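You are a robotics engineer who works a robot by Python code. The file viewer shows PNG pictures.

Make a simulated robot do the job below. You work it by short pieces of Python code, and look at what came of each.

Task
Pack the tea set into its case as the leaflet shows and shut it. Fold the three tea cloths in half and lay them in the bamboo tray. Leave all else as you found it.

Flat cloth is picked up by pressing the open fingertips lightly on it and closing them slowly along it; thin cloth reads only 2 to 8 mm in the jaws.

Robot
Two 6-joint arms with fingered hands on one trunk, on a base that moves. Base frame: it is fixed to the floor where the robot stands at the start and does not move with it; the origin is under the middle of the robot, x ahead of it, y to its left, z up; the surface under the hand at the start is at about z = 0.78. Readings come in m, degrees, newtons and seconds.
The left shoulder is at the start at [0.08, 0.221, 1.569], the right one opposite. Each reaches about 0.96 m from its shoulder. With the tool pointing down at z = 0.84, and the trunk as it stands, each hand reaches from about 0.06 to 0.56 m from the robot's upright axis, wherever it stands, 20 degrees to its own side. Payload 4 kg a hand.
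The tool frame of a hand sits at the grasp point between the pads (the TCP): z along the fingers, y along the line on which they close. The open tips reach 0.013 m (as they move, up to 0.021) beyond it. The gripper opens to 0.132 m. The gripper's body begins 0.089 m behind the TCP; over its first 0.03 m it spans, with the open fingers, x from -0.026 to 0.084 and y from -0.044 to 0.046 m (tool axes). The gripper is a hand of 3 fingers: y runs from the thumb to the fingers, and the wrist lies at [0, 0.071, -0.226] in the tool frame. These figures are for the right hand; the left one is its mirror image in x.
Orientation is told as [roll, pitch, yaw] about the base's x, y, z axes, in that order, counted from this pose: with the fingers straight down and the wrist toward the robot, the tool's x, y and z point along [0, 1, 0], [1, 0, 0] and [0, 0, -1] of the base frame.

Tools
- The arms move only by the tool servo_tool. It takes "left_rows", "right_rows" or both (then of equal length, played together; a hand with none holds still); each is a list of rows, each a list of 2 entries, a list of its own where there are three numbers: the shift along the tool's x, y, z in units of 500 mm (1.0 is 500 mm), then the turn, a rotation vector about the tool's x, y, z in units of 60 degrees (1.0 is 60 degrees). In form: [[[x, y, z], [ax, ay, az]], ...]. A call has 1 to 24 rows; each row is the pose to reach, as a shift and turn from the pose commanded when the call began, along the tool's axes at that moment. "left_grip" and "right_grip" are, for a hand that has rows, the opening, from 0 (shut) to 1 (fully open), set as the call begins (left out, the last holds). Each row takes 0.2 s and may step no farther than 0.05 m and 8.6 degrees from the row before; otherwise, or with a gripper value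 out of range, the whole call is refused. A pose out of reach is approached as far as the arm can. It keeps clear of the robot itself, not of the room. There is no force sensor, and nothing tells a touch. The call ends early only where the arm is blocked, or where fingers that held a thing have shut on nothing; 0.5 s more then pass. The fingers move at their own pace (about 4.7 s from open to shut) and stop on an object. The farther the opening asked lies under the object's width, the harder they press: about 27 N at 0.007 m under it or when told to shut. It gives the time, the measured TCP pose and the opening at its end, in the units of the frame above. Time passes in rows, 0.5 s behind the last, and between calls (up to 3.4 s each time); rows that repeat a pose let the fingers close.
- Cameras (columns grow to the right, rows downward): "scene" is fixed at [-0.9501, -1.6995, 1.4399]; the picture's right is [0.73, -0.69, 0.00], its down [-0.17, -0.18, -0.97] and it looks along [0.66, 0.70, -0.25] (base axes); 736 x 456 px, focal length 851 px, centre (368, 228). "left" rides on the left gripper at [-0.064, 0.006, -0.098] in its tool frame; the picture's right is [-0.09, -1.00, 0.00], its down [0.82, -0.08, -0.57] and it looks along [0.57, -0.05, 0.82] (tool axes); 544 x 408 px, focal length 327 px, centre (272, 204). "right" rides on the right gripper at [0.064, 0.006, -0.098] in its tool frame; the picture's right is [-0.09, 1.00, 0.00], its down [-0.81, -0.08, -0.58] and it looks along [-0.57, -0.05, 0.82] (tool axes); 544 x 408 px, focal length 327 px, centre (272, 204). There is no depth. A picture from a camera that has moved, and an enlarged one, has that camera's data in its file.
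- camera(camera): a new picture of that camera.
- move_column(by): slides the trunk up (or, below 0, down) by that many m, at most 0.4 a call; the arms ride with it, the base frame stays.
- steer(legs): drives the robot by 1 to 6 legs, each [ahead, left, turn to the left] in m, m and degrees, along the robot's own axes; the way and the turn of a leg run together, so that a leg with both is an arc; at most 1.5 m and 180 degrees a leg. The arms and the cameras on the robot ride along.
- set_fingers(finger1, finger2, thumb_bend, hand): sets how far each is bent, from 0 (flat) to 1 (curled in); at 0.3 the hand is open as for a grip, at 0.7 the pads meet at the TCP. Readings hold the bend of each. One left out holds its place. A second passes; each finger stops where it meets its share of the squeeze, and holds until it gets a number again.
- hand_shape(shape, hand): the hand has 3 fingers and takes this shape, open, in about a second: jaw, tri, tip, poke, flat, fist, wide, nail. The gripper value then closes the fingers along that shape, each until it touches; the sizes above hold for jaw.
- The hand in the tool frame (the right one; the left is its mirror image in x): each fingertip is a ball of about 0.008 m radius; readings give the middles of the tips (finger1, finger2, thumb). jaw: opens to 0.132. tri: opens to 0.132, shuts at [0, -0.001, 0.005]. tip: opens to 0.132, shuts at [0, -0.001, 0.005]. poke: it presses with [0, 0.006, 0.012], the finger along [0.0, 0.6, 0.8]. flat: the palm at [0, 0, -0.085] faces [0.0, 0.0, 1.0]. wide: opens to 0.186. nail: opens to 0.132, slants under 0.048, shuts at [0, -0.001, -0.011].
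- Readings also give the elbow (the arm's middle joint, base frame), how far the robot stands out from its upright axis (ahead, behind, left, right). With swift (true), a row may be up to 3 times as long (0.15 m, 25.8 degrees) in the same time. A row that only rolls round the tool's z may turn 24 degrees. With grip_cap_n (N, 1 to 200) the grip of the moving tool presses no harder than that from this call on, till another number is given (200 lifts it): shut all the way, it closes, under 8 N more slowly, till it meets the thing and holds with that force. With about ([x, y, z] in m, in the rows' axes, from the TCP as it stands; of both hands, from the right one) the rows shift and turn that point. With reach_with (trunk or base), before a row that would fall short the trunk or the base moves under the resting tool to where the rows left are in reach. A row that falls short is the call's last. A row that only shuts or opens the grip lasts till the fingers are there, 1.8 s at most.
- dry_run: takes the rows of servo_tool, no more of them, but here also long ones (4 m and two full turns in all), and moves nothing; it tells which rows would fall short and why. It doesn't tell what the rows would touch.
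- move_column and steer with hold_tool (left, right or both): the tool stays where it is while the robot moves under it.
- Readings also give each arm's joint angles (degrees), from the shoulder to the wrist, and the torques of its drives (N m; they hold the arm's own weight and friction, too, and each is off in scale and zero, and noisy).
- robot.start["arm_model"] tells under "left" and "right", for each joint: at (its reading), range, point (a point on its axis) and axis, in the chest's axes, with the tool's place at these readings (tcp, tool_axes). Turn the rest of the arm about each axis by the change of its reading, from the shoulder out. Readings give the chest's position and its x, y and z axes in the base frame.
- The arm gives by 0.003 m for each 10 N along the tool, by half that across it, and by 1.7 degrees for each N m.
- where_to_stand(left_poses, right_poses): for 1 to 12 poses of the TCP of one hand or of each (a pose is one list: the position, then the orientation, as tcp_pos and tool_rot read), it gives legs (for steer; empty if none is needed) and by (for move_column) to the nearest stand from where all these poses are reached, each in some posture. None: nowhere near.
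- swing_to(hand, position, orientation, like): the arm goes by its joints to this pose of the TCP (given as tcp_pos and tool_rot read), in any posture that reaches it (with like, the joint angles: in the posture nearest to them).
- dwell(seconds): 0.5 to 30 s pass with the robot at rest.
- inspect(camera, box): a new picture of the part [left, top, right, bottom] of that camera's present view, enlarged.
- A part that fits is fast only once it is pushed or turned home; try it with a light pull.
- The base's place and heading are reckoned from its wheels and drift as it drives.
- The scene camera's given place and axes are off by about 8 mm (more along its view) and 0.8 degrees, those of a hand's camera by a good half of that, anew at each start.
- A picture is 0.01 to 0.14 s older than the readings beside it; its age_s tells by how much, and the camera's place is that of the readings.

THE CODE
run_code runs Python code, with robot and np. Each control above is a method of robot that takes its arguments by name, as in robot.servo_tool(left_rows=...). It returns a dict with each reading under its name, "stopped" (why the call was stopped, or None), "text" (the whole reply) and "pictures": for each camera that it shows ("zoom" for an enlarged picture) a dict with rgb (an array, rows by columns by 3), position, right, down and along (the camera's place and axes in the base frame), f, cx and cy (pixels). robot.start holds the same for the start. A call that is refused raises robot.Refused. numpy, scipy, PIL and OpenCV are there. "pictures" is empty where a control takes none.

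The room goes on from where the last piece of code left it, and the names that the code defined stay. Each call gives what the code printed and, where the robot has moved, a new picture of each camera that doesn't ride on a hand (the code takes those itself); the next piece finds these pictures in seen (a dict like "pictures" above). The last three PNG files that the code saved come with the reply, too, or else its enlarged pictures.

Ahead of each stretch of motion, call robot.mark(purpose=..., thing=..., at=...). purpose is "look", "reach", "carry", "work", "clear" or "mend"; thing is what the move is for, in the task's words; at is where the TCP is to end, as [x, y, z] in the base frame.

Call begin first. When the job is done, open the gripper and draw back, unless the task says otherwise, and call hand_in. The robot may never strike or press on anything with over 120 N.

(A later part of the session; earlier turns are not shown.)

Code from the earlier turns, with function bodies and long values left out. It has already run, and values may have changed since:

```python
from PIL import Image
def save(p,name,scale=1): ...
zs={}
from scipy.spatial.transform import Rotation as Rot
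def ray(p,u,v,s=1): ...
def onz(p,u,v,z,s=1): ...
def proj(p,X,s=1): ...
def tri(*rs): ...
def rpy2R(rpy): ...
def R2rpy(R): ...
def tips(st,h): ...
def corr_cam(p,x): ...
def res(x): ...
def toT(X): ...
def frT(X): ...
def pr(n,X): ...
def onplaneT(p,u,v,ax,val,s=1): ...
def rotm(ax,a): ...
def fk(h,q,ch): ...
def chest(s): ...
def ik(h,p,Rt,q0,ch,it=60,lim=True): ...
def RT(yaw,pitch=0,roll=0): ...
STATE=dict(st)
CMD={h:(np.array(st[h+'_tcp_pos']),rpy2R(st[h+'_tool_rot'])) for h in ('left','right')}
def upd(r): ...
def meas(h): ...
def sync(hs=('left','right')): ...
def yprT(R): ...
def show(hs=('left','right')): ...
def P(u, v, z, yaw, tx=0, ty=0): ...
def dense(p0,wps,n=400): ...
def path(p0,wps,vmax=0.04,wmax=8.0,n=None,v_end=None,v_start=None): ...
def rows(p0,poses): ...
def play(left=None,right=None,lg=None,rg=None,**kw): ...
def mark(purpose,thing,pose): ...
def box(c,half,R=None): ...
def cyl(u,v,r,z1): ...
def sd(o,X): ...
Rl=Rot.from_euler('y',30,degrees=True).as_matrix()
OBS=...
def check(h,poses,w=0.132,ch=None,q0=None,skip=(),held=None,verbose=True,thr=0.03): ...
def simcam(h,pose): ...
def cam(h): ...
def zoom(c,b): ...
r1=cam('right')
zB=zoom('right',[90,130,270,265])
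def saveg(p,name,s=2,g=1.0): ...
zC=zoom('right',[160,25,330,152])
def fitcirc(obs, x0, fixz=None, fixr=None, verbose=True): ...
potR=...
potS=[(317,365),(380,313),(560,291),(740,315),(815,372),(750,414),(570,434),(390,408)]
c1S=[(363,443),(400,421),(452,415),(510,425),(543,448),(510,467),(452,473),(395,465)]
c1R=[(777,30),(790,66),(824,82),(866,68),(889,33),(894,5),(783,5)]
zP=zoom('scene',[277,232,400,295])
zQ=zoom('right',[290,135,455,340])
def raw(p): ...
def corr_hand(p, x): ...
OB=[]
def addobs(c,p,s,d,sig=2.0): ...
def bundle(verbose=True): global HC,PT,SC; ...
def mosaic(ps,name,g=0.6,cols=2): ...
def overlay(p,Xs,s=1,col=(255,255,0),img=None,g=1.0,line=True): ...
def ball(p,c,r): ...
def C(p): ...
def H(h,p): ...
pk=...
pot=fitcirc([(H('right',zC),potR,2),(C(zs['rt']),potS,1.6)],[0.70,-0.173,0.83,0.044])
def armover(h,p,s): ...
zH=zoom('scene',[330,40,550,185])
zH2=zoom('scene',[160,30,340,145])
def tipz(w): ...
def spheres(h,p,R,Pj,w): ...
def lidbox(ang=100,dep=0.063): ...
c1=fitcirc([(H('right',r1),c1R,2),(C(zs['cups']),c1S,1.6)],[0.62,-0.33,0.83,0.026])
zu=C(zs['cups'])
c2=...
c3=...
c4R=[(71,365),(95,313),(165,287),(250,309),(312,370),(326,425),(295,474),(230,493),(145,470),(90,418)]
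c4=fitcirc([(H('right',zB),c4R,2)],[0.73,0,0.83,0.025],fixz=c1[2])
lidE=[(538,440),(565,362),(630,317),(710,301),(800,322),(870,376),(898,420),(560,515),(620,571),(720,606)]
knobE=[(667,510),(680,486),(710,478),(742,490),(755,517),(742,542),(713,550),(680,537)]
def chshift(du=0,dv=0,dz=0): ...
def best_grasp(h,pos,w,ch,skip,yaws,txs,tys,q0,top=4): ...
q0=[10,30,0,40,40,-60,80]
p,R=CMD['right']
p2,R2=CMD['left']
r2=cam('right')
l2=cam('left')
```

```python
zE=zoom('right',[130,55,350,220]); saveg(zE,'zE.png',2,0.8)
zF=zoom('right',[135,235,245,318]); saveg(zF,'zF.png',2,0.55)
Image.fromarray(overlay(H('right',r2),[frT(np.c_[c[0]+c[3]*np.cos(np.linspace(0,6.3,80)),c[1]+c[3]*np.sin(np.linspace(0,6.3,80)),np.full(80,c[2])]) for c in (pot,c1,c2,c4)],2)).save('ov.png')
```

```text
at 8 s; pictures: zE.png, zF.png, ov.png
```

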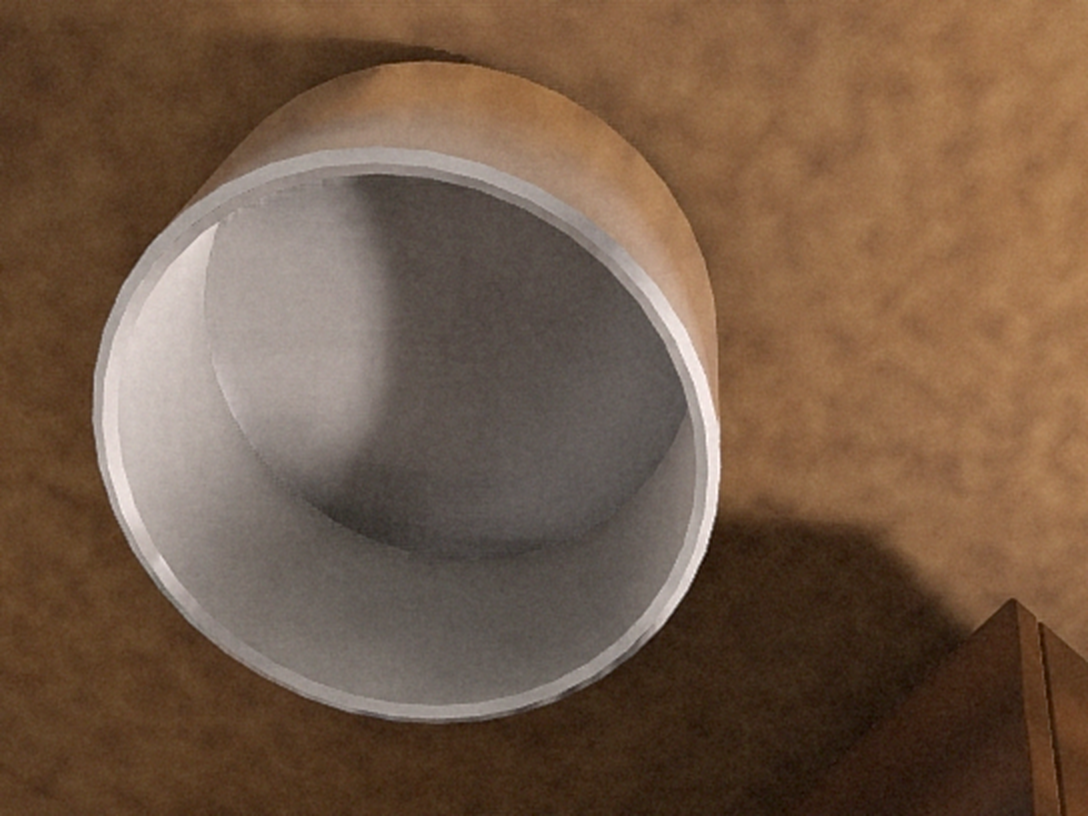

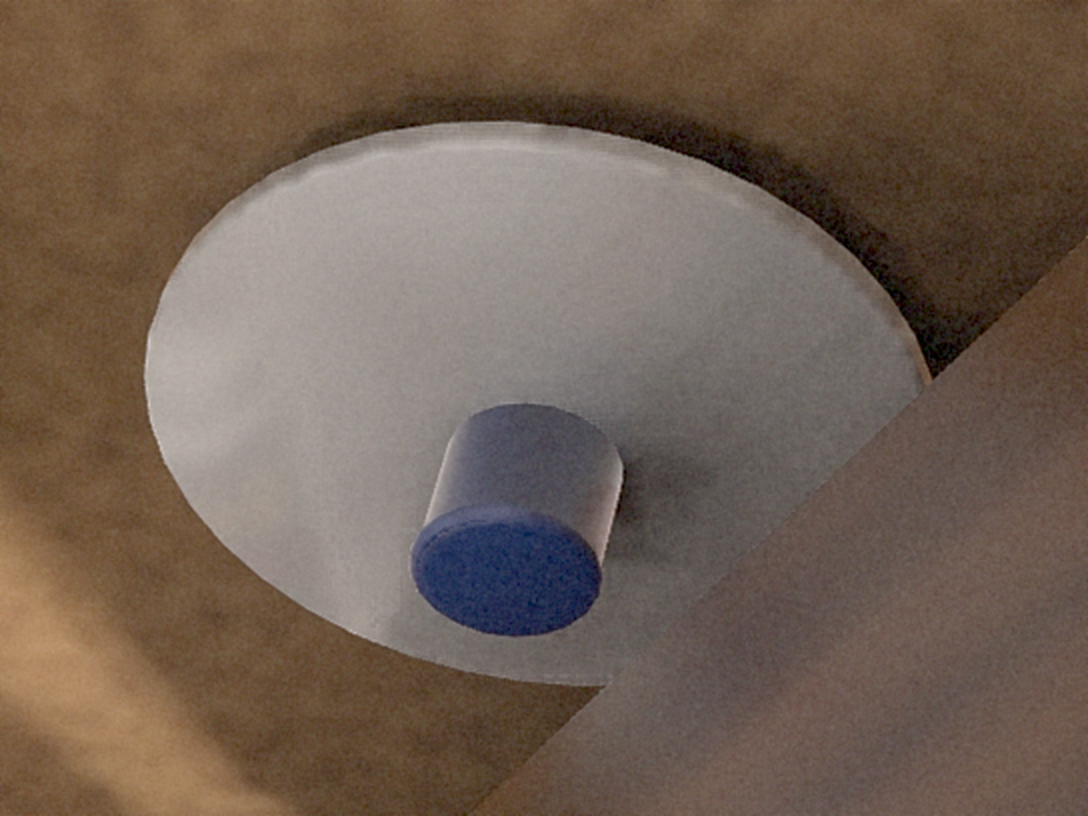

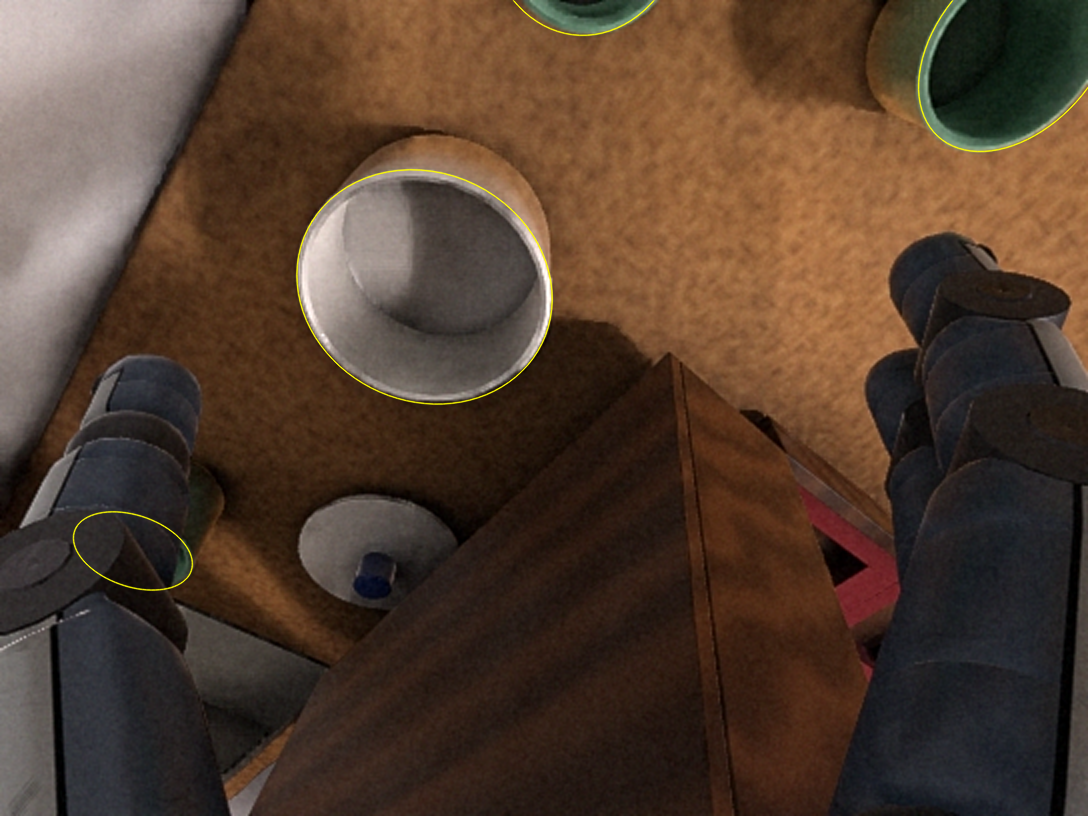

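```python
potE=[(94,410),(120,290),(220,187),(375,147),(520,180),(650,280),(720,450),(690,585),(590,685),(435,722),(260,676),(140,560)]
pot2=fitcirc([(H('right',zC),potR,2),(H('right',zE),potE,2)],pot)
pot=fitcirc([(H('right',zC),potR,2),(H('right',zE),potE,2),(C(zs['rt']),potS,1.6)],pot)
lidF=[(145,375),(165,290),(260,187),(400,142),(540,140),(700,175),(840,270),(915,360),(175,490),(270,583),(420,655),(590,686)]
knobF=[(411,560),(430,522),(495,506),(565,525),(602,575),(580,619),(520,636),(445,615)]
plid=fitcirc([(H('right',zB),lidE,2),(H('right',zF),lidF,2)],[0.63,-0.023,0.79,0.041])
knob=fitcirc([(H('right',zB),knobE,2),(H('right',zF),knobF,2)],[0.63,-0.023,0.81,0.0095])
print('knob base z',onplaneT(H('right',zF),527,404,1,knob[1]-0.0085,2))
print('lid back bottom',toT(tri(ray(H('right',r1),633,238,2),ray(H('right',r2),670,352,2))[0]))
sync(['right'])
YP=-125
gz=0.817+tipz(0.08)
gp=P(pot[0],pot[1],gz,YP)
p_in=path(CMD['right'],[P(pot[0]-0.001,pot[1]-0.004,0.872,YP-2),gp],vmax=0.02,v_end=0.006,n=9)
OBS['pot']=cyl(pot[0],pot[1],pot[3],pot[2])
check('right',p_in,w=0.125); check('right',p_in[-4:],w=0.104)
POCK=dict(pot=(0.4825,0.0128),black=(0.4833,-0.0782),red=(0.4838,-0.1547),p1=(0.3947,0.0282),p2=(0.3947,-0.0357),p3=(0.3947,-0.0992),p4=(0.3947,-0.163))
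carry=[P(pot[0]+0.001,pot[1]-0.004,gz+0.035,YP),P(0.685,-0.255,gz+0.085,YP),P(0.59,-0.30,gz+0.095,YP),P(0.495,-0.25,gz+0.095,YP),P(0.475,-0.10,gz+0.085,YP),P(*POCK['pot'],gz+0.047,YP)]
pc=path(gp,carry,vmax=0.04)
check('right',pc,w=0.08,held=(0.04,gz-0.780),skip=('pot','table'))
check('right',[P(*POCK['pot'],gz+0.0115,YP)],w=0.1,skip=('pot','table'))
```

```text
[ 0.6991 -0.1787  0.8324  0.0398] rms mm 0.23
[ 0.6993 -0.1792  0.8338  0.0397] rms mm 0.34
[ 0.6304 -0.0244  0.7915  0.0408] rms mm 0.34
[ 0.6295 -0.0228  0.8086  0.0096] rms mm 0.14
knob base z [ 0.6355 -0.0313  0.7959]
lid back bottom [ 0.6067 -0.2045  0.7974]
right 9 rows, ik err 0.0001 qmin [ 20.  21.   0.  62.  32. -78. 112.] qmax [ 23.  24.   0.  81.  37. -69. 126.] qend [ 20.  24.   0.  62.  37. -69. 112.] 
   {'wall': (0.0188, 'cam', 8), 'lid': (0.015, 'finger', 1), 'pot': (0.0159, 'thumb', 8)}
right 4 rows, ik err 0.0002 qmin [ 20.  23.   0.  62.  35. -72. 112.] qmax [ 20.  24.   0.  69.  37. -69. 116.] qend [ 20.  24.   0.  62.  37. -69. 112.] 
   {'wall': (0.0188, 'cam', 3), 'lid': (0.0159, 'flange', 3), 'pot': (0.0077, 'thumb', 3)}
right 18 rows, ik err 0.0 qmin [-10. -11.   0.  66.  20. -98. 112.] qmax [ 38.  24.   0. 120.  39. -68. 149.] qend [-10.  -6.   0. 109.  20. -68. 149.] 
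   {'wall': (0.018, 'cam', 0), 'lid': (0.0175, 'backbox', 1), 'case': (0.0155, 'held', 17), 'c2': (0.0234, 'held', 2), 'catch': (0.0217, 'cam', 16)}
right 1 rows, ik err 0.0001 qmin [-10.  -6.   0. 103.  21. -63. 146.] qmax [-10.  -6.   0. 103.  21. -63. 146.] qend [-10.  -6.   0. 103.  21. -63. 146.] 
   {'lid': (0.0137, 'cam', 0), 'case': (0.0098, 'thumb', 0)}
at 8 s; pictures: none, as the robot has not moved
```

```python
mark('reach','teapot',gp)
r=play(right=p_in,rg=0.80); show(['right']); print(STATE['right_fingertips'])
r3=cam('right'); save(r3,'r3.png',2)
zz1=zoom('scene',[410,205,510,280]); save(zz1,'zz1.png',1.5)
```

```text
right T [ 0.6988 -0.1787  0.8293] ypr [-125.1    0.3   -0.4] w 0.1062 q [20.0, 23.5, 0.0, 63.8, 37.0, -69.1, 112.3] cmd-meas mm [ 0.5 -0.6  0.3]
t 10.5 stopped None chest [0.0031, -0.0007, 1.4389]
[[0.0115, 0.0615, 0.0057], [-0.0117, 0.061, 0.0065], [-0.0002, -0.061, 0.0049]]
at 10 s; pictures: scene, r3.png, zz1.png
```

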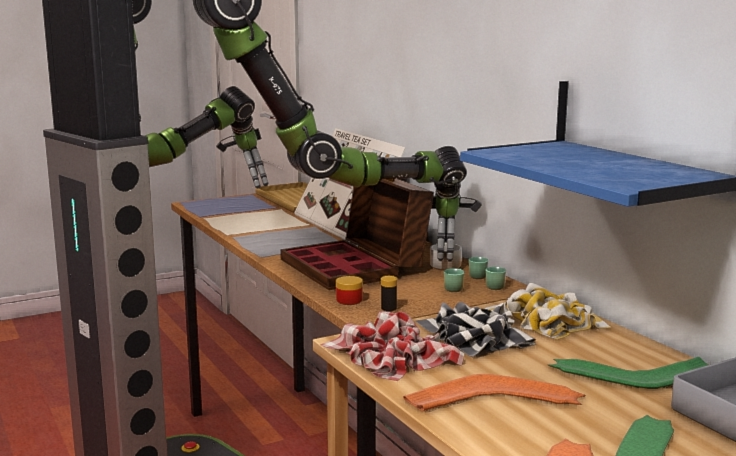

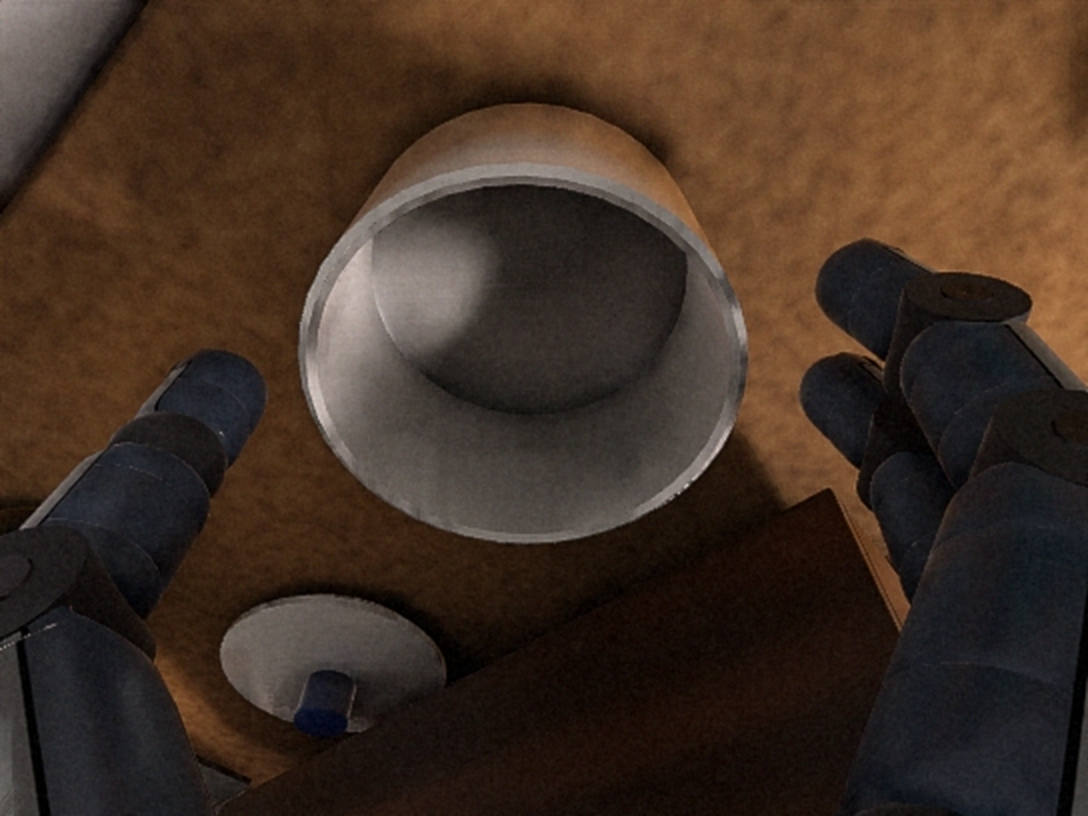

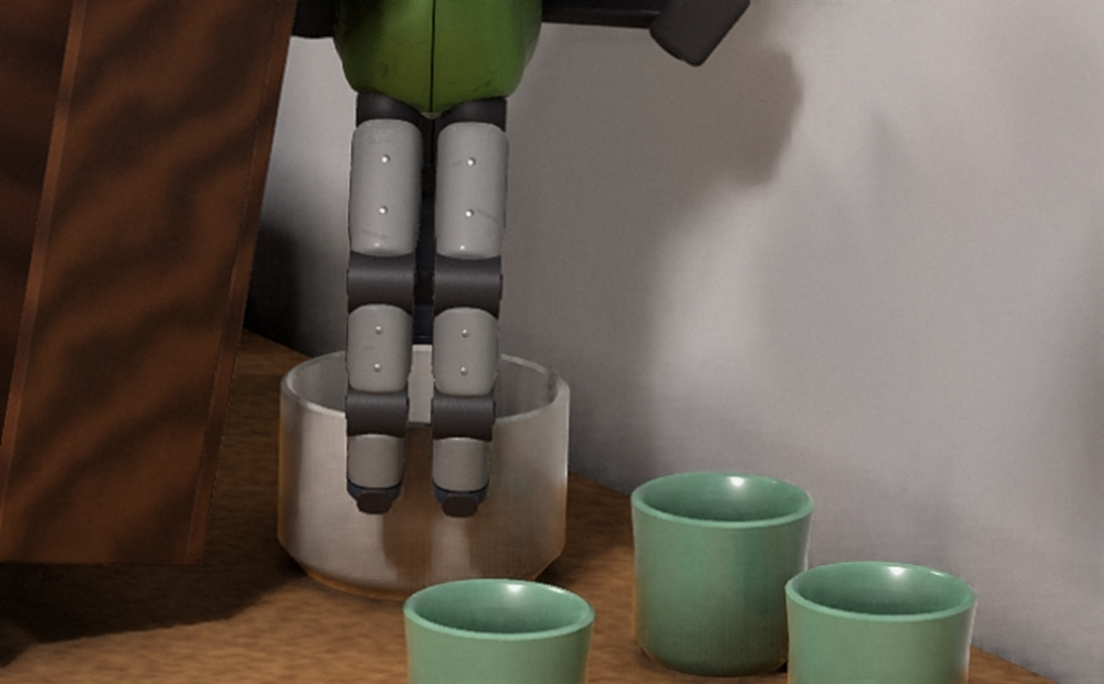

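```python
def tipz(w): return 0.0055
zG=zoom('right',[105,288,230,382]); saveg(zG,'zG.png',2,0.5)
gz=0.8232
gp=P(pot[0],pot[1],gz,YP)
r=play(right=path(CMD['right'],[gp],vmax=0.004)+[gp]*5,rg=0.0,grip_cap_n=15); show(['right']); print(STATE['right_fingertips'],STATE['right_bend'])
r4=cam('right'); save(r4,'r4.png',2)
```

```text
right T [ 0.6988 -0.1785  0.8231] ypr [-125.1    0.3   -0.4] w 0.0716 q [20.0, 23.7, 0.0, 62.4, 37.3, -68.2, 111.6] cmd-meas mm [ 0.5 -0.8  0.1]
t 12.5 stopped None chest [0.0032, -0.0006, 1.4388]
[[0.0118, 0.0463, 0.0052], [-0.0128, 0.046, 0.0055], [-0.0006, -0.0434, 0.0038]] [0.47, 0.47, 0.49]
at 12 s; pictures: scene, zG.png, r4.png
```

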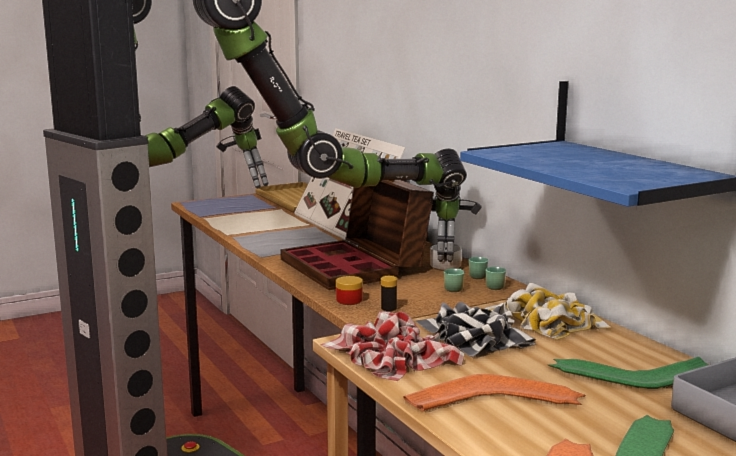

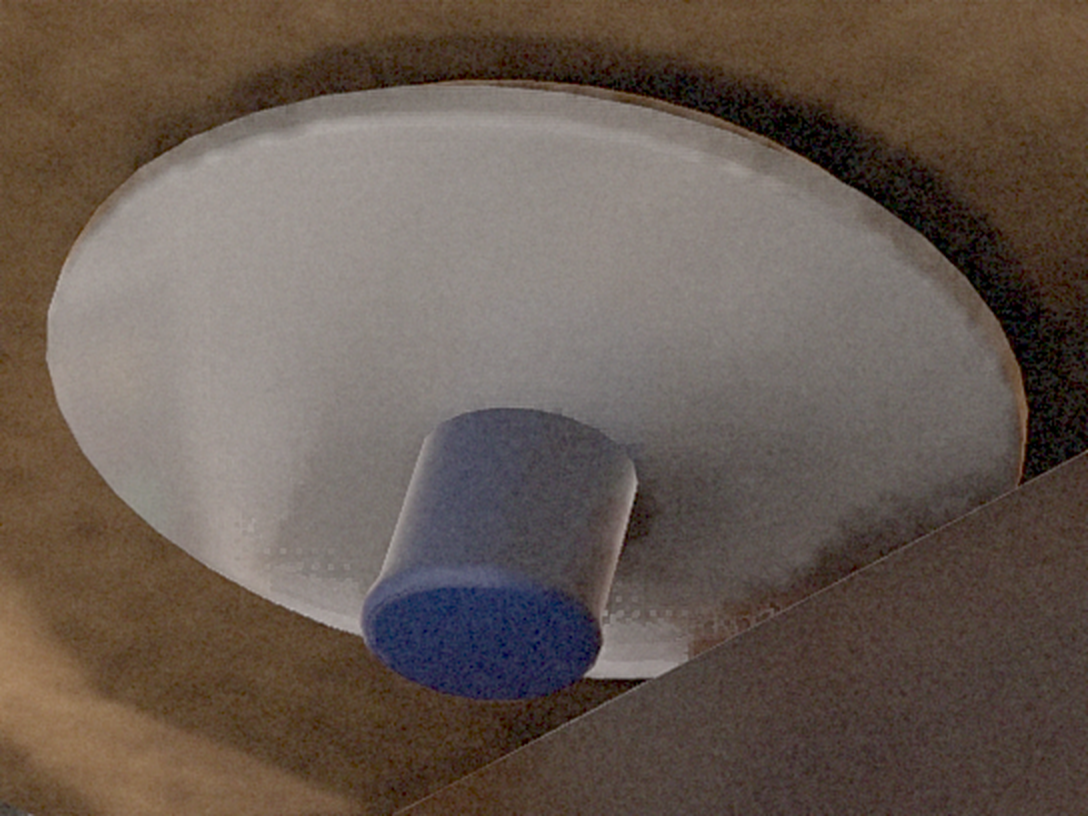

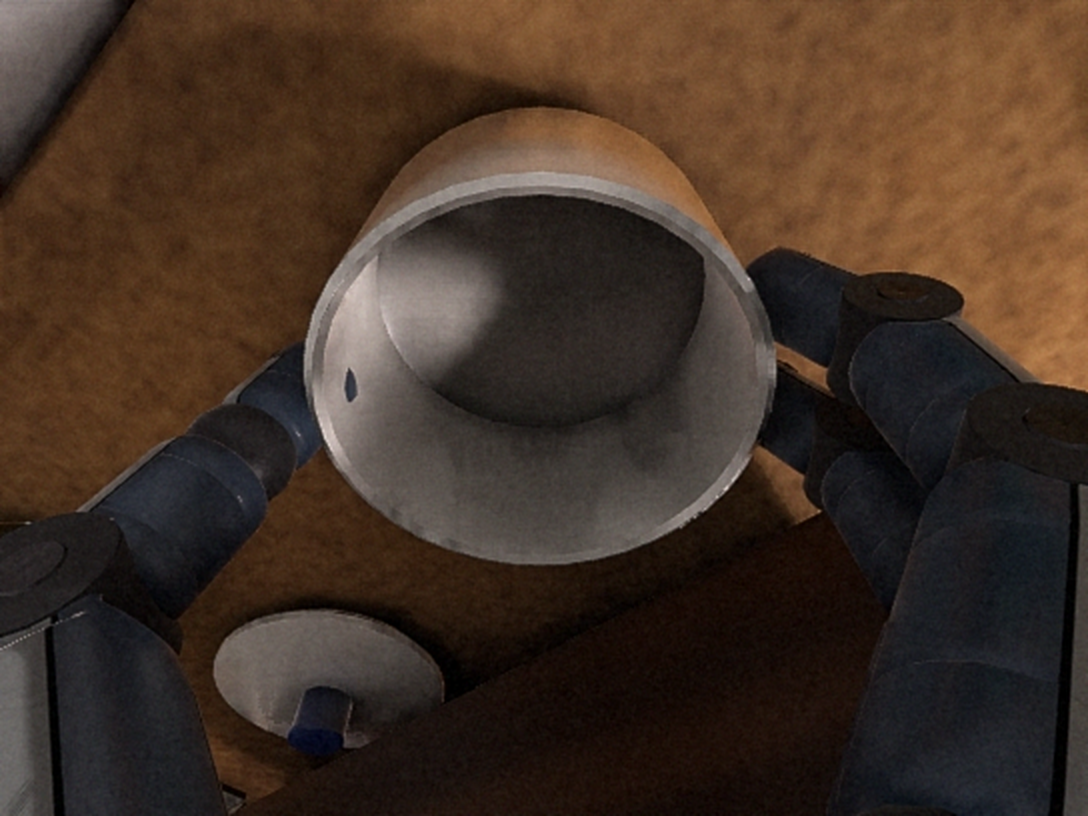

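```python
potH=[(304,370),(325,285),(410,205),(535,171),(660,198),(745,272),(777,365),(752,455),(680,527),(555,565),(430,540),(335,460)]
ph=fitcirc([(H('right',r4),potH,2)],pot,fixr=0.0398)
x,R=meas('right'); off=toT(frT(ph[:3])-x); print('pot rim centre - tcp',off)
carry=[P(pot[0]+0.001,pot[1]-0.004,gz+0.035,YP),P(0.682,-0.255,gz+0.09,YP),P(0.59,-0.30,gz+0.097,YP),P(0.495,-0.25,gz+0.097,YP),P(0.472,-0.10,gz+0.085,YP),P(POCK['pot'][0]-off[0],POCK['pot'][1]-off[1],gz+0.044,YP)]
pc=path(CMD['right'],carry,vmax=0.035,v_start=0.006)
check('right',pc,w=0.08,held=(0.04,gz-0.780),skip=('pot','table'))
print(robot.dry_run(right_rows=rows(CMD['right'],pc))['text'])
mark('carry','teapot',P(*POCK['pot'],gz+0.0115,YP))
r=play(right=pc); show(['right'])
r5=cam('right'); save(r5,'r5.png',2)
zz2=zoom('scene',[277,215,400,291]); saveg(zz2,'zz2.png',2,0.7)
```

```text
[ 0.6981 -0.181   0.832   0.0398] rms mm 0.16
pot rim centre - tcp [-0.0007 -0.0025  0.0089]
right 20 rows, ik err 0.0001 qmin [-11. -12.   0.  63.  20. -97. 111.] qmax [ 38.  24.   0. 120.  39. -67. 149.] qend [-11.  -6.   0. 107.  20. -67. 149.] 
   {'wall': (0.0178, 'cam', 1), 'lid': (0.0171, 'backbox', 2), 'case': (0.0125, 'held', 19), 'c2': (0.0276, 'held', 2), 'catch': (0.0223, 'cam', 18)}
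every row is in reach
right fingertips at the last pose, as now bent (base frame): [[0.444, -0.148, 0.863], [0.428, -0.13, 0.863], [0.504, -0.082, 0.864]]
right T [0.4831 0.0161 0.8681] ypr [-125.1   -0.1   -0.3] w 0.0716 q [-11.0, -5.8, 0.0, 107.6, 20.0, -66.8, 149.1] cmd-meas mm [ 0.1 -0.8 -0.9]
t 17.6 stopped None chest [0.0023, 0.0001, 1.4389]
at 18 s; pictures: scene, r5.png, zz2.png
```

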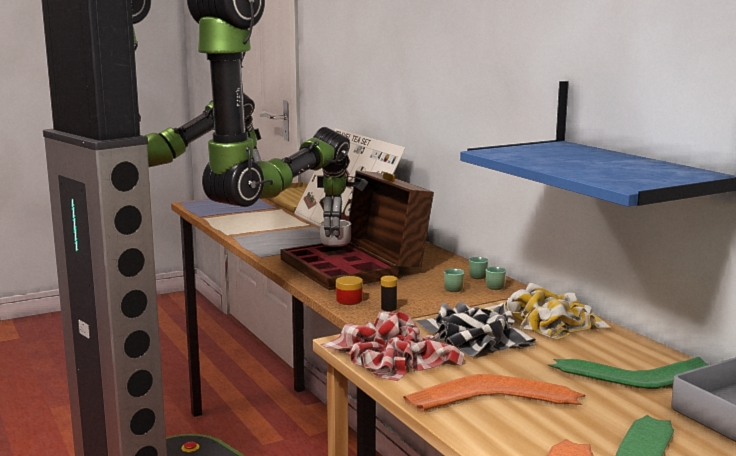

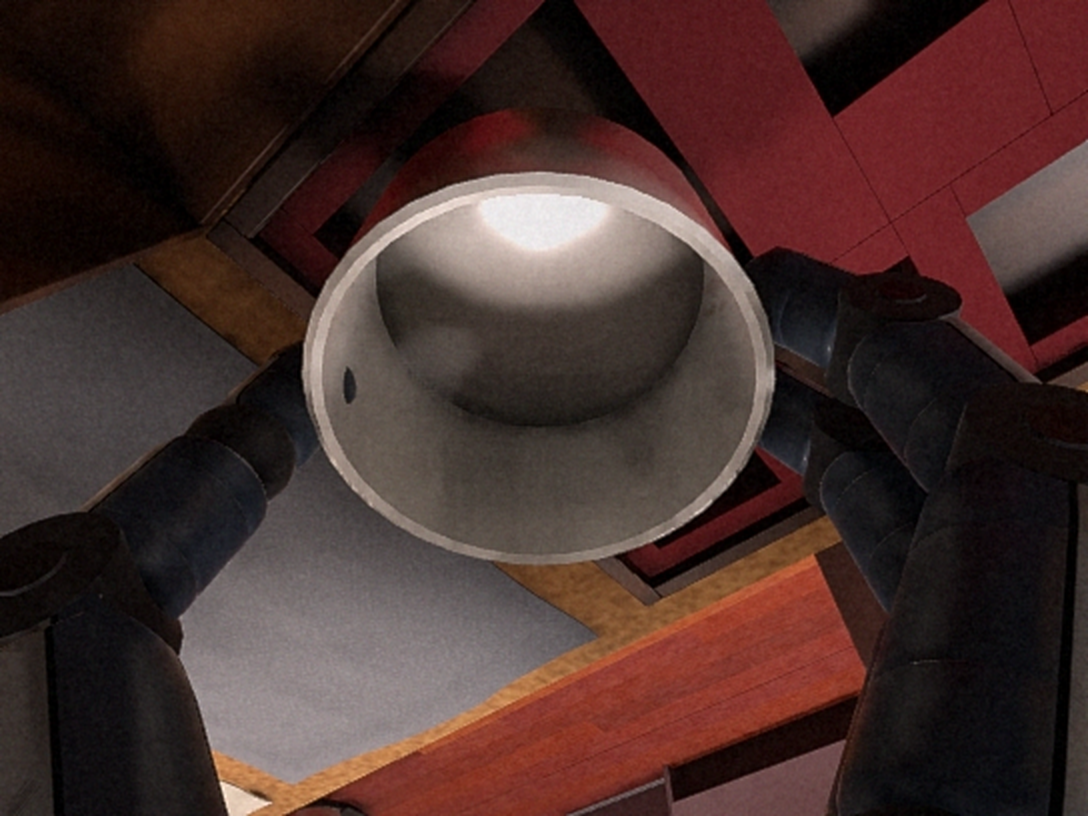

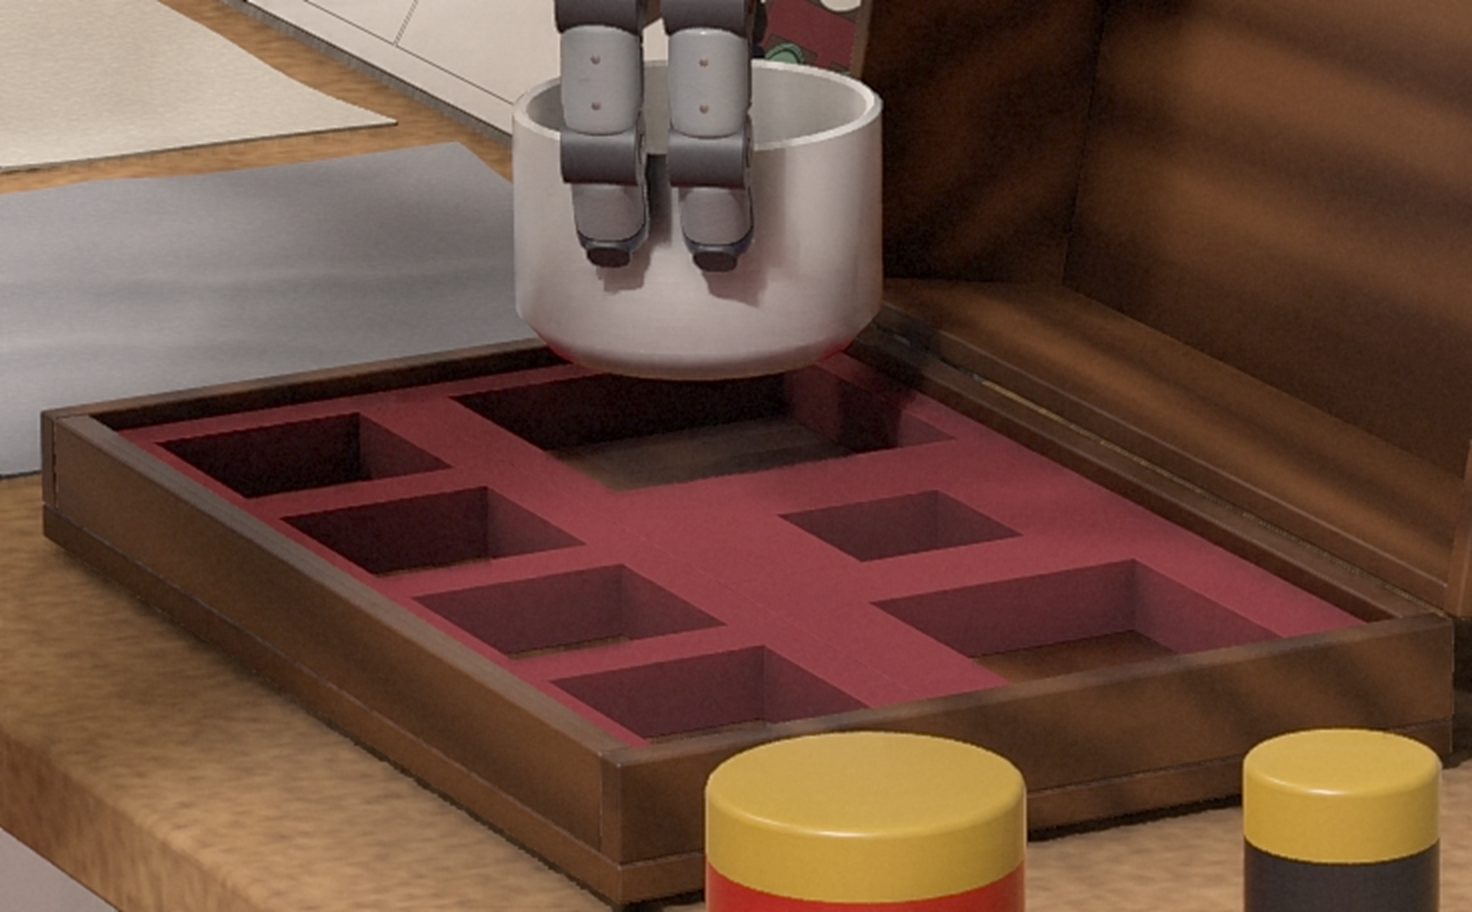

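```python
addobs('right',r5,2,dict(potBL=(313,235),blackFL=(835,116),p3BL=(965,217),p3FL=(1027,346),p2BR=(909,256),p1FL=(651,542),p1FR=(781,483),caseFL=(649,607),gNR=(598,636),gFR=(133,265),gNL=(296,783),cNR=(271,802)),1.5)
addobs('scene',zP,2,dict(blackFL=(777,389),p3BL=(622,438),p2BR=(586,419)),2.5)
addobs('right',r2,2,dict(lidBotR=(670,352),redFR=(869,565)),1.5); addobs('right',zQ,2,dict(redFR=(627,285)),2); addobs('right',r3,2,dict(lidBotR=(831,488)),1.5)
addobs('left',l2,2,dict(gFR=(237,401),gFL=(620,369),cFR=(668,360)),1.5)
bundle()
potS2=[(513,112),(530,88),(560,76),(790,62),(850,78),(883,104),(850,132),(780,148),(540,138)]
for obs_ in ([(H('right',r5),potH,2)],[(H('right',r5),potH,2),(C(zz2),potS2,2)]): ph=fitcirc(obs_,[0.4825,0.0128,0.877,0.04],fixr=0.0398)
ZF=np.mean([PT[n][2] for n in PT if n[0]=='p']); print('foam z',ZF)
for n,c in pk.items():
    X=np.array([toT(onz(C(zP),*uv,ZF,2)) for uv in c]); print(n,X[:,:2].round(4).tolist(),X.mean(0))
```

```text
scene [-0.3925  0.0338 -0.6194] [-0.0045 -0.0064 -0.0023]
left [-0.4215  0.0108  0.0544] [ 0.0019 -0.0015  0.0029]
right [0.193  0.2398 0.2304] [ 0.002   0.0008 -0.0053]
rms 3.5950239898940475 [('scene', 'lidBR', np.float64(-2.3)), ('left', 'gFR', np.float64(-6.2)), ('left', 'gFR', np.float64(10.0)), ('left', 'gFR', np.float64(18.4)), ('scene', 'ltT', np.float64(-2.2)), ('scene', 'rtT', np.float64(-2.0)), ('scene', 'rt1', np.float64(2.4)), ('right', 'p1FL', np.float64(4.4)), ('right', 'p1FL', np.float64(3.2)), ('right', 'gFR', np.float64(-42.7)), ('right', 'gFR', np.float64(-8.6))]
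p1FL [0.3715 0.0535 0.8067]
p1BL [0.4189 0.0531 0.8068]
p1FR [0.3703 0.0049 0.807 ]
p2FL [ 0.3707 -0.0113  0.8071]
p2FR [ 0.3707 -0.0586  0.807 ]
p3FL [ 0.371  -0.0744  0.8071]
p3FR [ 0.3706 -0.1229  0.8071]
p4FL [ 0.371  -0.1389  0.8073]
p4BL [ 0.4192 -0.1407  0.8075]
potFL [0.4414 0.0542 0.8071]
potBL [0.5243 0.0541 0.807 ]
caseFL [0.3522 0.0717 0.8117]
gFL [0.5791 0.3384 0.7812]
lidFR [ 0.5763 -0.2052  0.9992]
lidBR [ 0.6381 -0.2063  0.99  ]
lidBotR [ 0.6089 -0.2057  0.8016]
gFR [0.5659 0.1205 0.7894]
gNR [0.316  0.1214 0.7813]
gNL [0.3197 0.3444 0.7796]
cFR [0.5753 0.3644 0.7813]
cNR [0.3158 0.3728 0.7806]
cFL [0.5783 0.5899 0.7817]
bFR [0.5747 0.6146 0.7821]
blackFL [ 0.4637 -0.0603  0.8074]
p3BL [ 0.4199 -0.0747  0.807 ]
p2BR [ 0.4191 -0.0596  0.8071]
redFR [ 0.4511 -0.1858  0.806 ]
[0.483  0.0132 0.8775 0.0398] rms mm 0.2
[0.4829 0.0132 0.8775 0.0398] rms mm 0.43
foam z 0.8070467026785102
p1 [[0.3709, 0.0526], [0.4182, 0.0517], [0.4179, 0.0035], [0.3698, 0.0042]] [0.3942 0.028  0.807 ]
p2 [[0.3704, -0.0118], [0.4184, -0.0127], [0.4188, -0.0597], [0.3703, -0.0592]] [ 0.3945 -0.0359  0.807 ]
p3 [[0.3706, -0.075], [0.4194, -0.0753], [0.4197, -0.1223], [0.3704, -0.1231]] [ 0.395  -0.0989  0.807 ]
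p4 [[0.3709, -0.139], [0.4196, -0.139]] [ 0.3953 -0.139   0.807 ]
pot [[0.4411, 0.0535], [0.5238, 0.0535], [0.5243, -0.0278], [0.441, -0.0282]] [0.4825 0.0127 0.807 ]
black [[0.4639, -0.0595], [0.502, -0.0601], [0.5029, -0.0968], [0.464, -0.0976]] [ 0.4832 -0.0785  0.807 ]
red [[0.4525, -0.1237], [0.515, -0.1234]] [ 0.4838 -0.1236  0.807 ]
at 18 s; pictures: none, as the robot has not moved
```

```python
OB=[o for o in OB if not(o[1] is r5 and o[3] in('gFR','p1FL'))]
bundle(False)
sync(['right']); x=toT(CMD['right'][0])
dn=P(x[0]-0.0003,x[1]-0.0002,0.8345,YP)
r=play(right=path(CMD['right'],[dn],vmax=0.008,v_end=0.003,n=6)); show(['right'])
r6=cam('right'); save(r6,'r6.png',2)
zz3=zoom('scene',[277,215,400,291]); saveg(zz3,'zz3.png',2,0.7)
knobG=[(362,625),(385,593),(465,583),(555,597),(602,640),(580,684),(505,700),(410,678)]
lidG=[(47,335),(85,235),(200,160),(330,122),(480,117),(700,150),(880,240),(990,340),(1020,430),(90,465),(200,560),(350,630),(630,680)]
knob=fitcirc([(H('right',zB),knobE,2),(H('right',zF),knobF,2),(H('right',zG),knobG,2)],[0.63,-0.023,0.81,0.0095])
plid=fitcirc([(H('right',zB),lidE,2),(H('right',zF),lidF,2),(H('right',zG),lidG,2)],[0.63,-0.023,0.79,0.041])
kb=fitcirc([(H('right',zG),[(428,436),(465,414),(515,408),(575,420),(620,447),(637,475)],2),(H('right',zF),[(456,430),(490,408),(530,404),(580,416),(615,445),(624,470)],2)],[0.63,-0.023,0.795,0.0095],fixr=0.0098)
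```

```text
scene [-0.3862  0.0431 -0.606 ] [-0.0044 -0.0069 -0.0022]
left [-0.393   0.031   0.0158] [ 0.002  -0.0014  0.0023]
right [0.1406 0.2648 0.1513] [ 0.0021  0.0007 -0.0044]
rms 0.6048739397705891 [('scene', 'lidBR', np.float64(-2.4)), ('scene', 'rt1', np.float64(2.4))]
right T [0.4835 0.0152 0.8345] ypr [-125.1   -0.1    0.1] w 0.0716 q [-11.1, -6.2, 0.0, 102.3, 20.6, -61.4, 146.8] cmd-meas mm [-0.7  0.7  0. ]
t 19.3 stopped None chest [0.0023, 0.0001, 1.4389]
[ 0.6299 -0.0231  0.8088  0.0095] rms mm 0.29
[ 0.6305 -0.0239  0.7906  0.0408] rms mm 0.39
[ 0.629  -0.0206  0.7934  0.0098] rms mm 0.26
at 19 s; pictures: scene, r6.png, zz3.png
```

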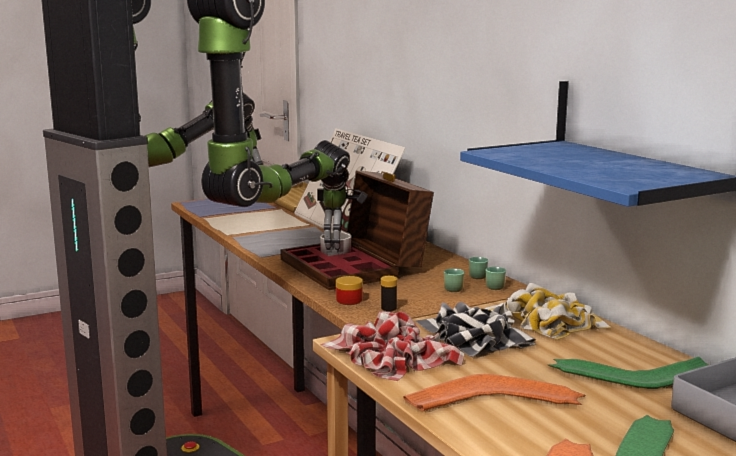

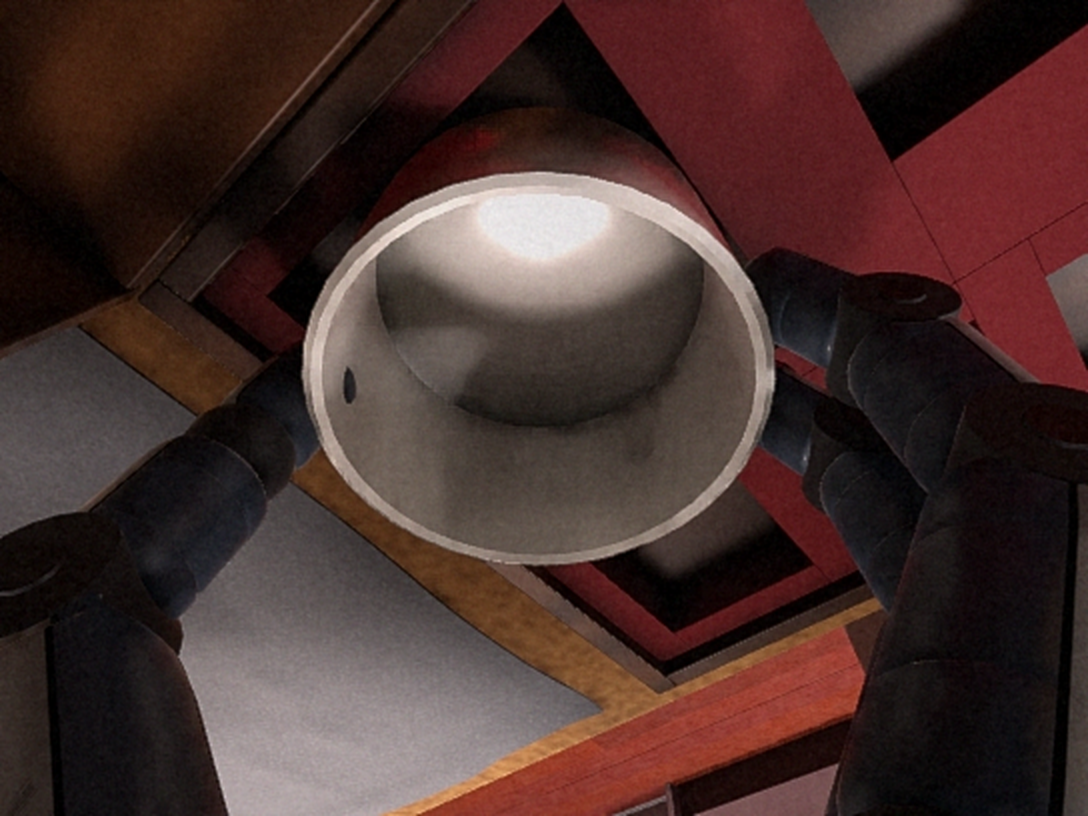

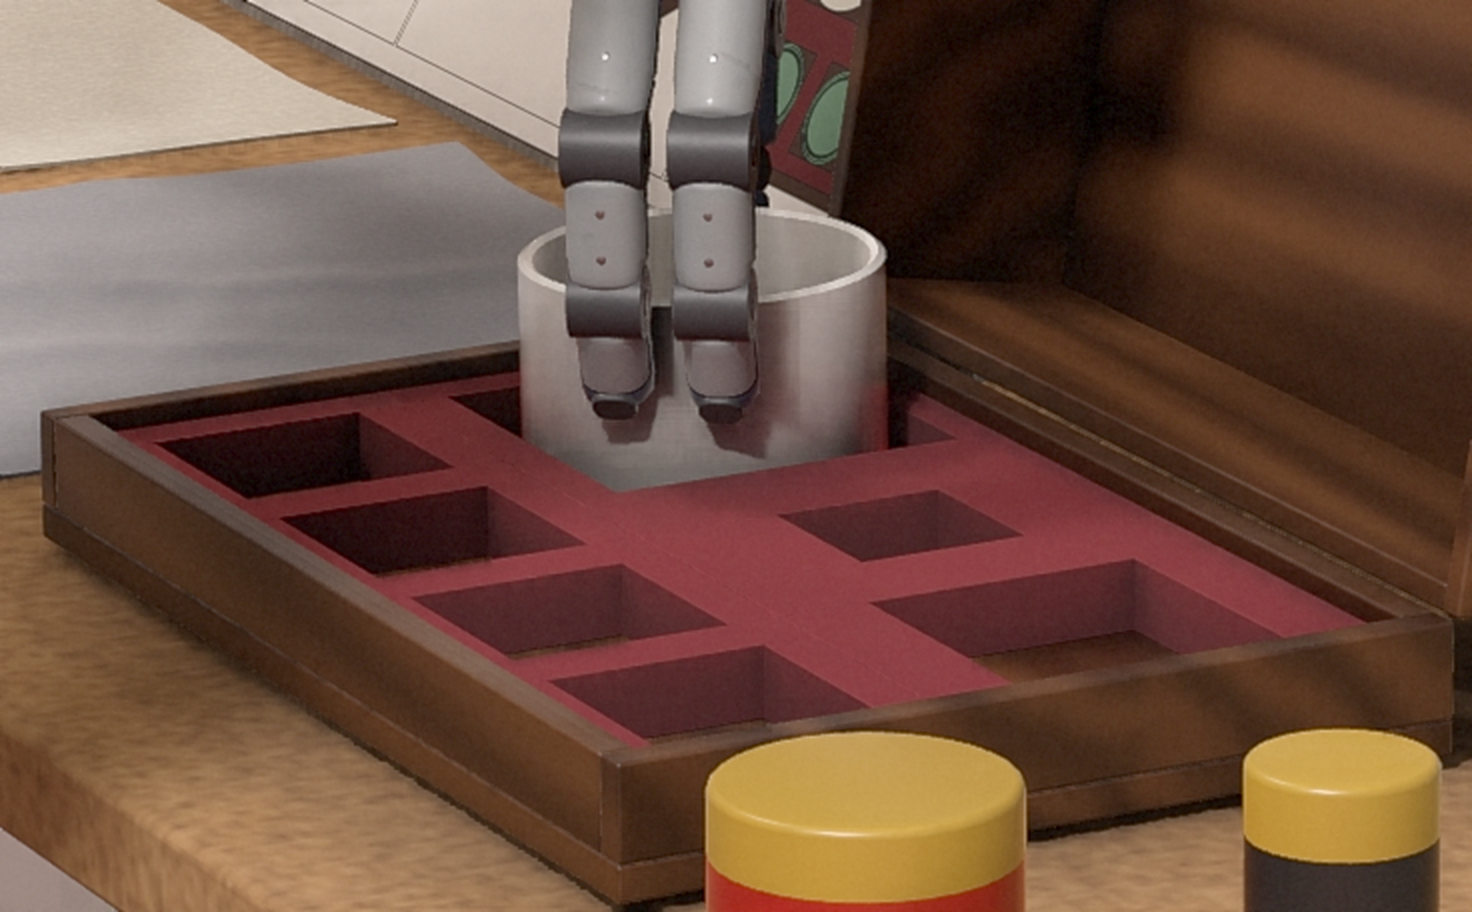

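```python
OBS['pot']=cyl(0.4830,0.0128,0.040,0.845); OBS['wall']=box([0.888,0,1.2],[0.1,2,1.2])
def PT_(pos,yaw,tx=0,ty=0):
    R=P(0,0,0,yaw,tx,ty)[1]; return (frT(pos)-R[:,2]*0.005,R)
qn=STATE['right_joint angles']
for o in best_grasp('right',[knob[0],knob[1],0.8035],0.035,chest(STATE),('table',),[-70,-76,-82,-90],[0],[-14,-17,-20,-23],[5,41,0,31,43,-86,98],8): print('knob',o)
for ty in (-17,-20):
  for yaw in (-160,-150,-140,-125,-110,-30,0,30,60,90):
    print(ty,best_grasp('right',[0.4825,0.0128,0.865],0.02,chest(STATE),('table','pot'),[yaw],[0],[ty],qn if yaw<-100 else [-15,10,0,80,0,-100,0],1))
```

```text
knob (-0.0007, -90, 0, -20, [('lid', -0.0007, 'backbox'), ('catch', 0.0267, 'fore'), ('wall', 0.027, 'wrist')], [5.0, 45.0, 0.0, 21.0, 43.0, -80.0, 93.0])
knob (-0.0073, -90, 0, -17, [('lid', -0.0073, 'backbox'), ('catch', 0.0145, 'fore'), ('wall', 0.0385, 'wrist')], [5.0, 38.0, 0.0, 34.0, 43.0, -83.0, 96.0])
knob (-0.0084, -82, 0, -17, [('lid', -0.0084, 'backbox'), ('catch', 0.0221, 'fore'), ('wall', 0.0292, 'wrist')], [4.0, 43.0, 0.0, 25.0, 41.0, -84.0, 88.0])
knob (-0.0139, -90, 0, -14, [('lid', -0.0139, 'backbox'), ('catch', 0.007, 'fore'), ('wall', 0.0436, 'cam')], [5.0, 34.0, 0.0, 42.0, 42.0, -83.0, 97.0])
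knob (-0.0149, -82, 0, -14, [('lid', -0.0149, 'backbox'), ('catch', 0.0118, 'fore'), ('wall', 0.0408, 'wrist')], [4.0, 37.0, 0.0, 36.0, 41.0, -86.0, 90.0])
knob (-0.0156, -76, 0, -14, [('lid', -0.0156, 'backbox'), ('catch', 0.0164, 'fore'), ('wall', 0.0346, 'wrist')], [4.0, 40.0, 0.0, 31.0, 39.0, -88.0, 85.0])
knob (-0.0162, -70, 0, -14, [('lid', -0.0162, 'backbox'), ('catch', 0.0234, 'fore'), ('wall', 0.0292, 'wrist')], [3.0, 43.0, 0.0, 25.0, 38.0, -88.0, 79.0])
-17 []
-17 [(0.0225, -150, 0, -17, [('lid', 0.0225, 'cam'), ('catch', 0.0358, 'palm'), ('case', 0.0416, 'finger')], [-4.0, -6.0, 0.0, 106.0, 23.0, -63.0, 172.0])]
-17 [(0.0076, -140, 0, -17, [('lid', 0.0076, 'cam'), ('catch', 0.0287, 'cam'), ('case', 0.0416, 'finger')], [-3.0, -4.0, 0.0, 104.0, 29.0, -68.0, 161.0])]
-17 [(-0.0112, -125, 0, -17, [('lid', -0.0112, 'cam'), ('catch', 0.019, 'cam'), ('case', 0.0416, 'finger')], [-1.0, -0.0, 0.0, 100.0, 36.0, -77.0, 147.0])]
-17 [(-0.0246, -110, 0, -17, [('lid', -0.0246, 'cam'), ('catch', 0.0224, 'cam'), ('case', 0.0416, 'finger')], [-1.0, 4.0, 0.0, 96.0, 41.0, -85.0, 134.0])]
-17 []
-17 []
-17 []
-17 []
-17 [(0.0416, 90, 0, -17, [('case', 0.0416, 'finger'), ('lid', 0.0499, 'finger'), ('catch', 0.0966, 'backbox')], [-29.0, 2.0, 0.0, 98.0, -42.0, -114.0, -52.0])]
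-20 []
-20 [(0.0192, -150, 0, -20, [('lid', 0.0192, 'cam'), ('catch', 0.0299, 'palm'), ('case', 0.041, 'finger')], [-2.0, -6.0, 0.0, 105.0, 27.0, -64.0, 170.0])]
-20 [(0.0037, -140, 0, -20, [('lid', 0.0037, 'cam'), ('catch', 0.029, 'palm'), ('case', 0.041, 'finger')], [-1.0, -3.0, 0.0, 103.0, 33.0, -69.0, 160.0])]
-20 [(-0.0159, -125, 0, -20, [('lid', -0.0159, 'cam'), ('catch', 0.0233, 'cam'), ('case', 0.041, 'finger')], [-0.0, 1.0, 0.0, 98.0, 39.0, -78.0, 146.0])]
-20 [(-0.0299, -110, 0, -20, [('lid', -0.0299, 'cam'), ('catch', 0.0162, 'flange'), ('case', 0.041, 'finger')], [-0.0, 5.0, 0.0, 93.0, 43.0, -87.0, 135.0])]
-20 []
-20 []
-20 []
-20 []
-20 [(0.041, 90, 0, -20, [('case', 0.041, 'finger'), ('lid', 0.0503, 'finger'), ('catch', 0.1025, 'backbox')], [-30.0, 1.0, 0.0, 99.0, -44.0, -113.0, -50.0])]
at 19 s; pictures: none, as the robot has not moved
```

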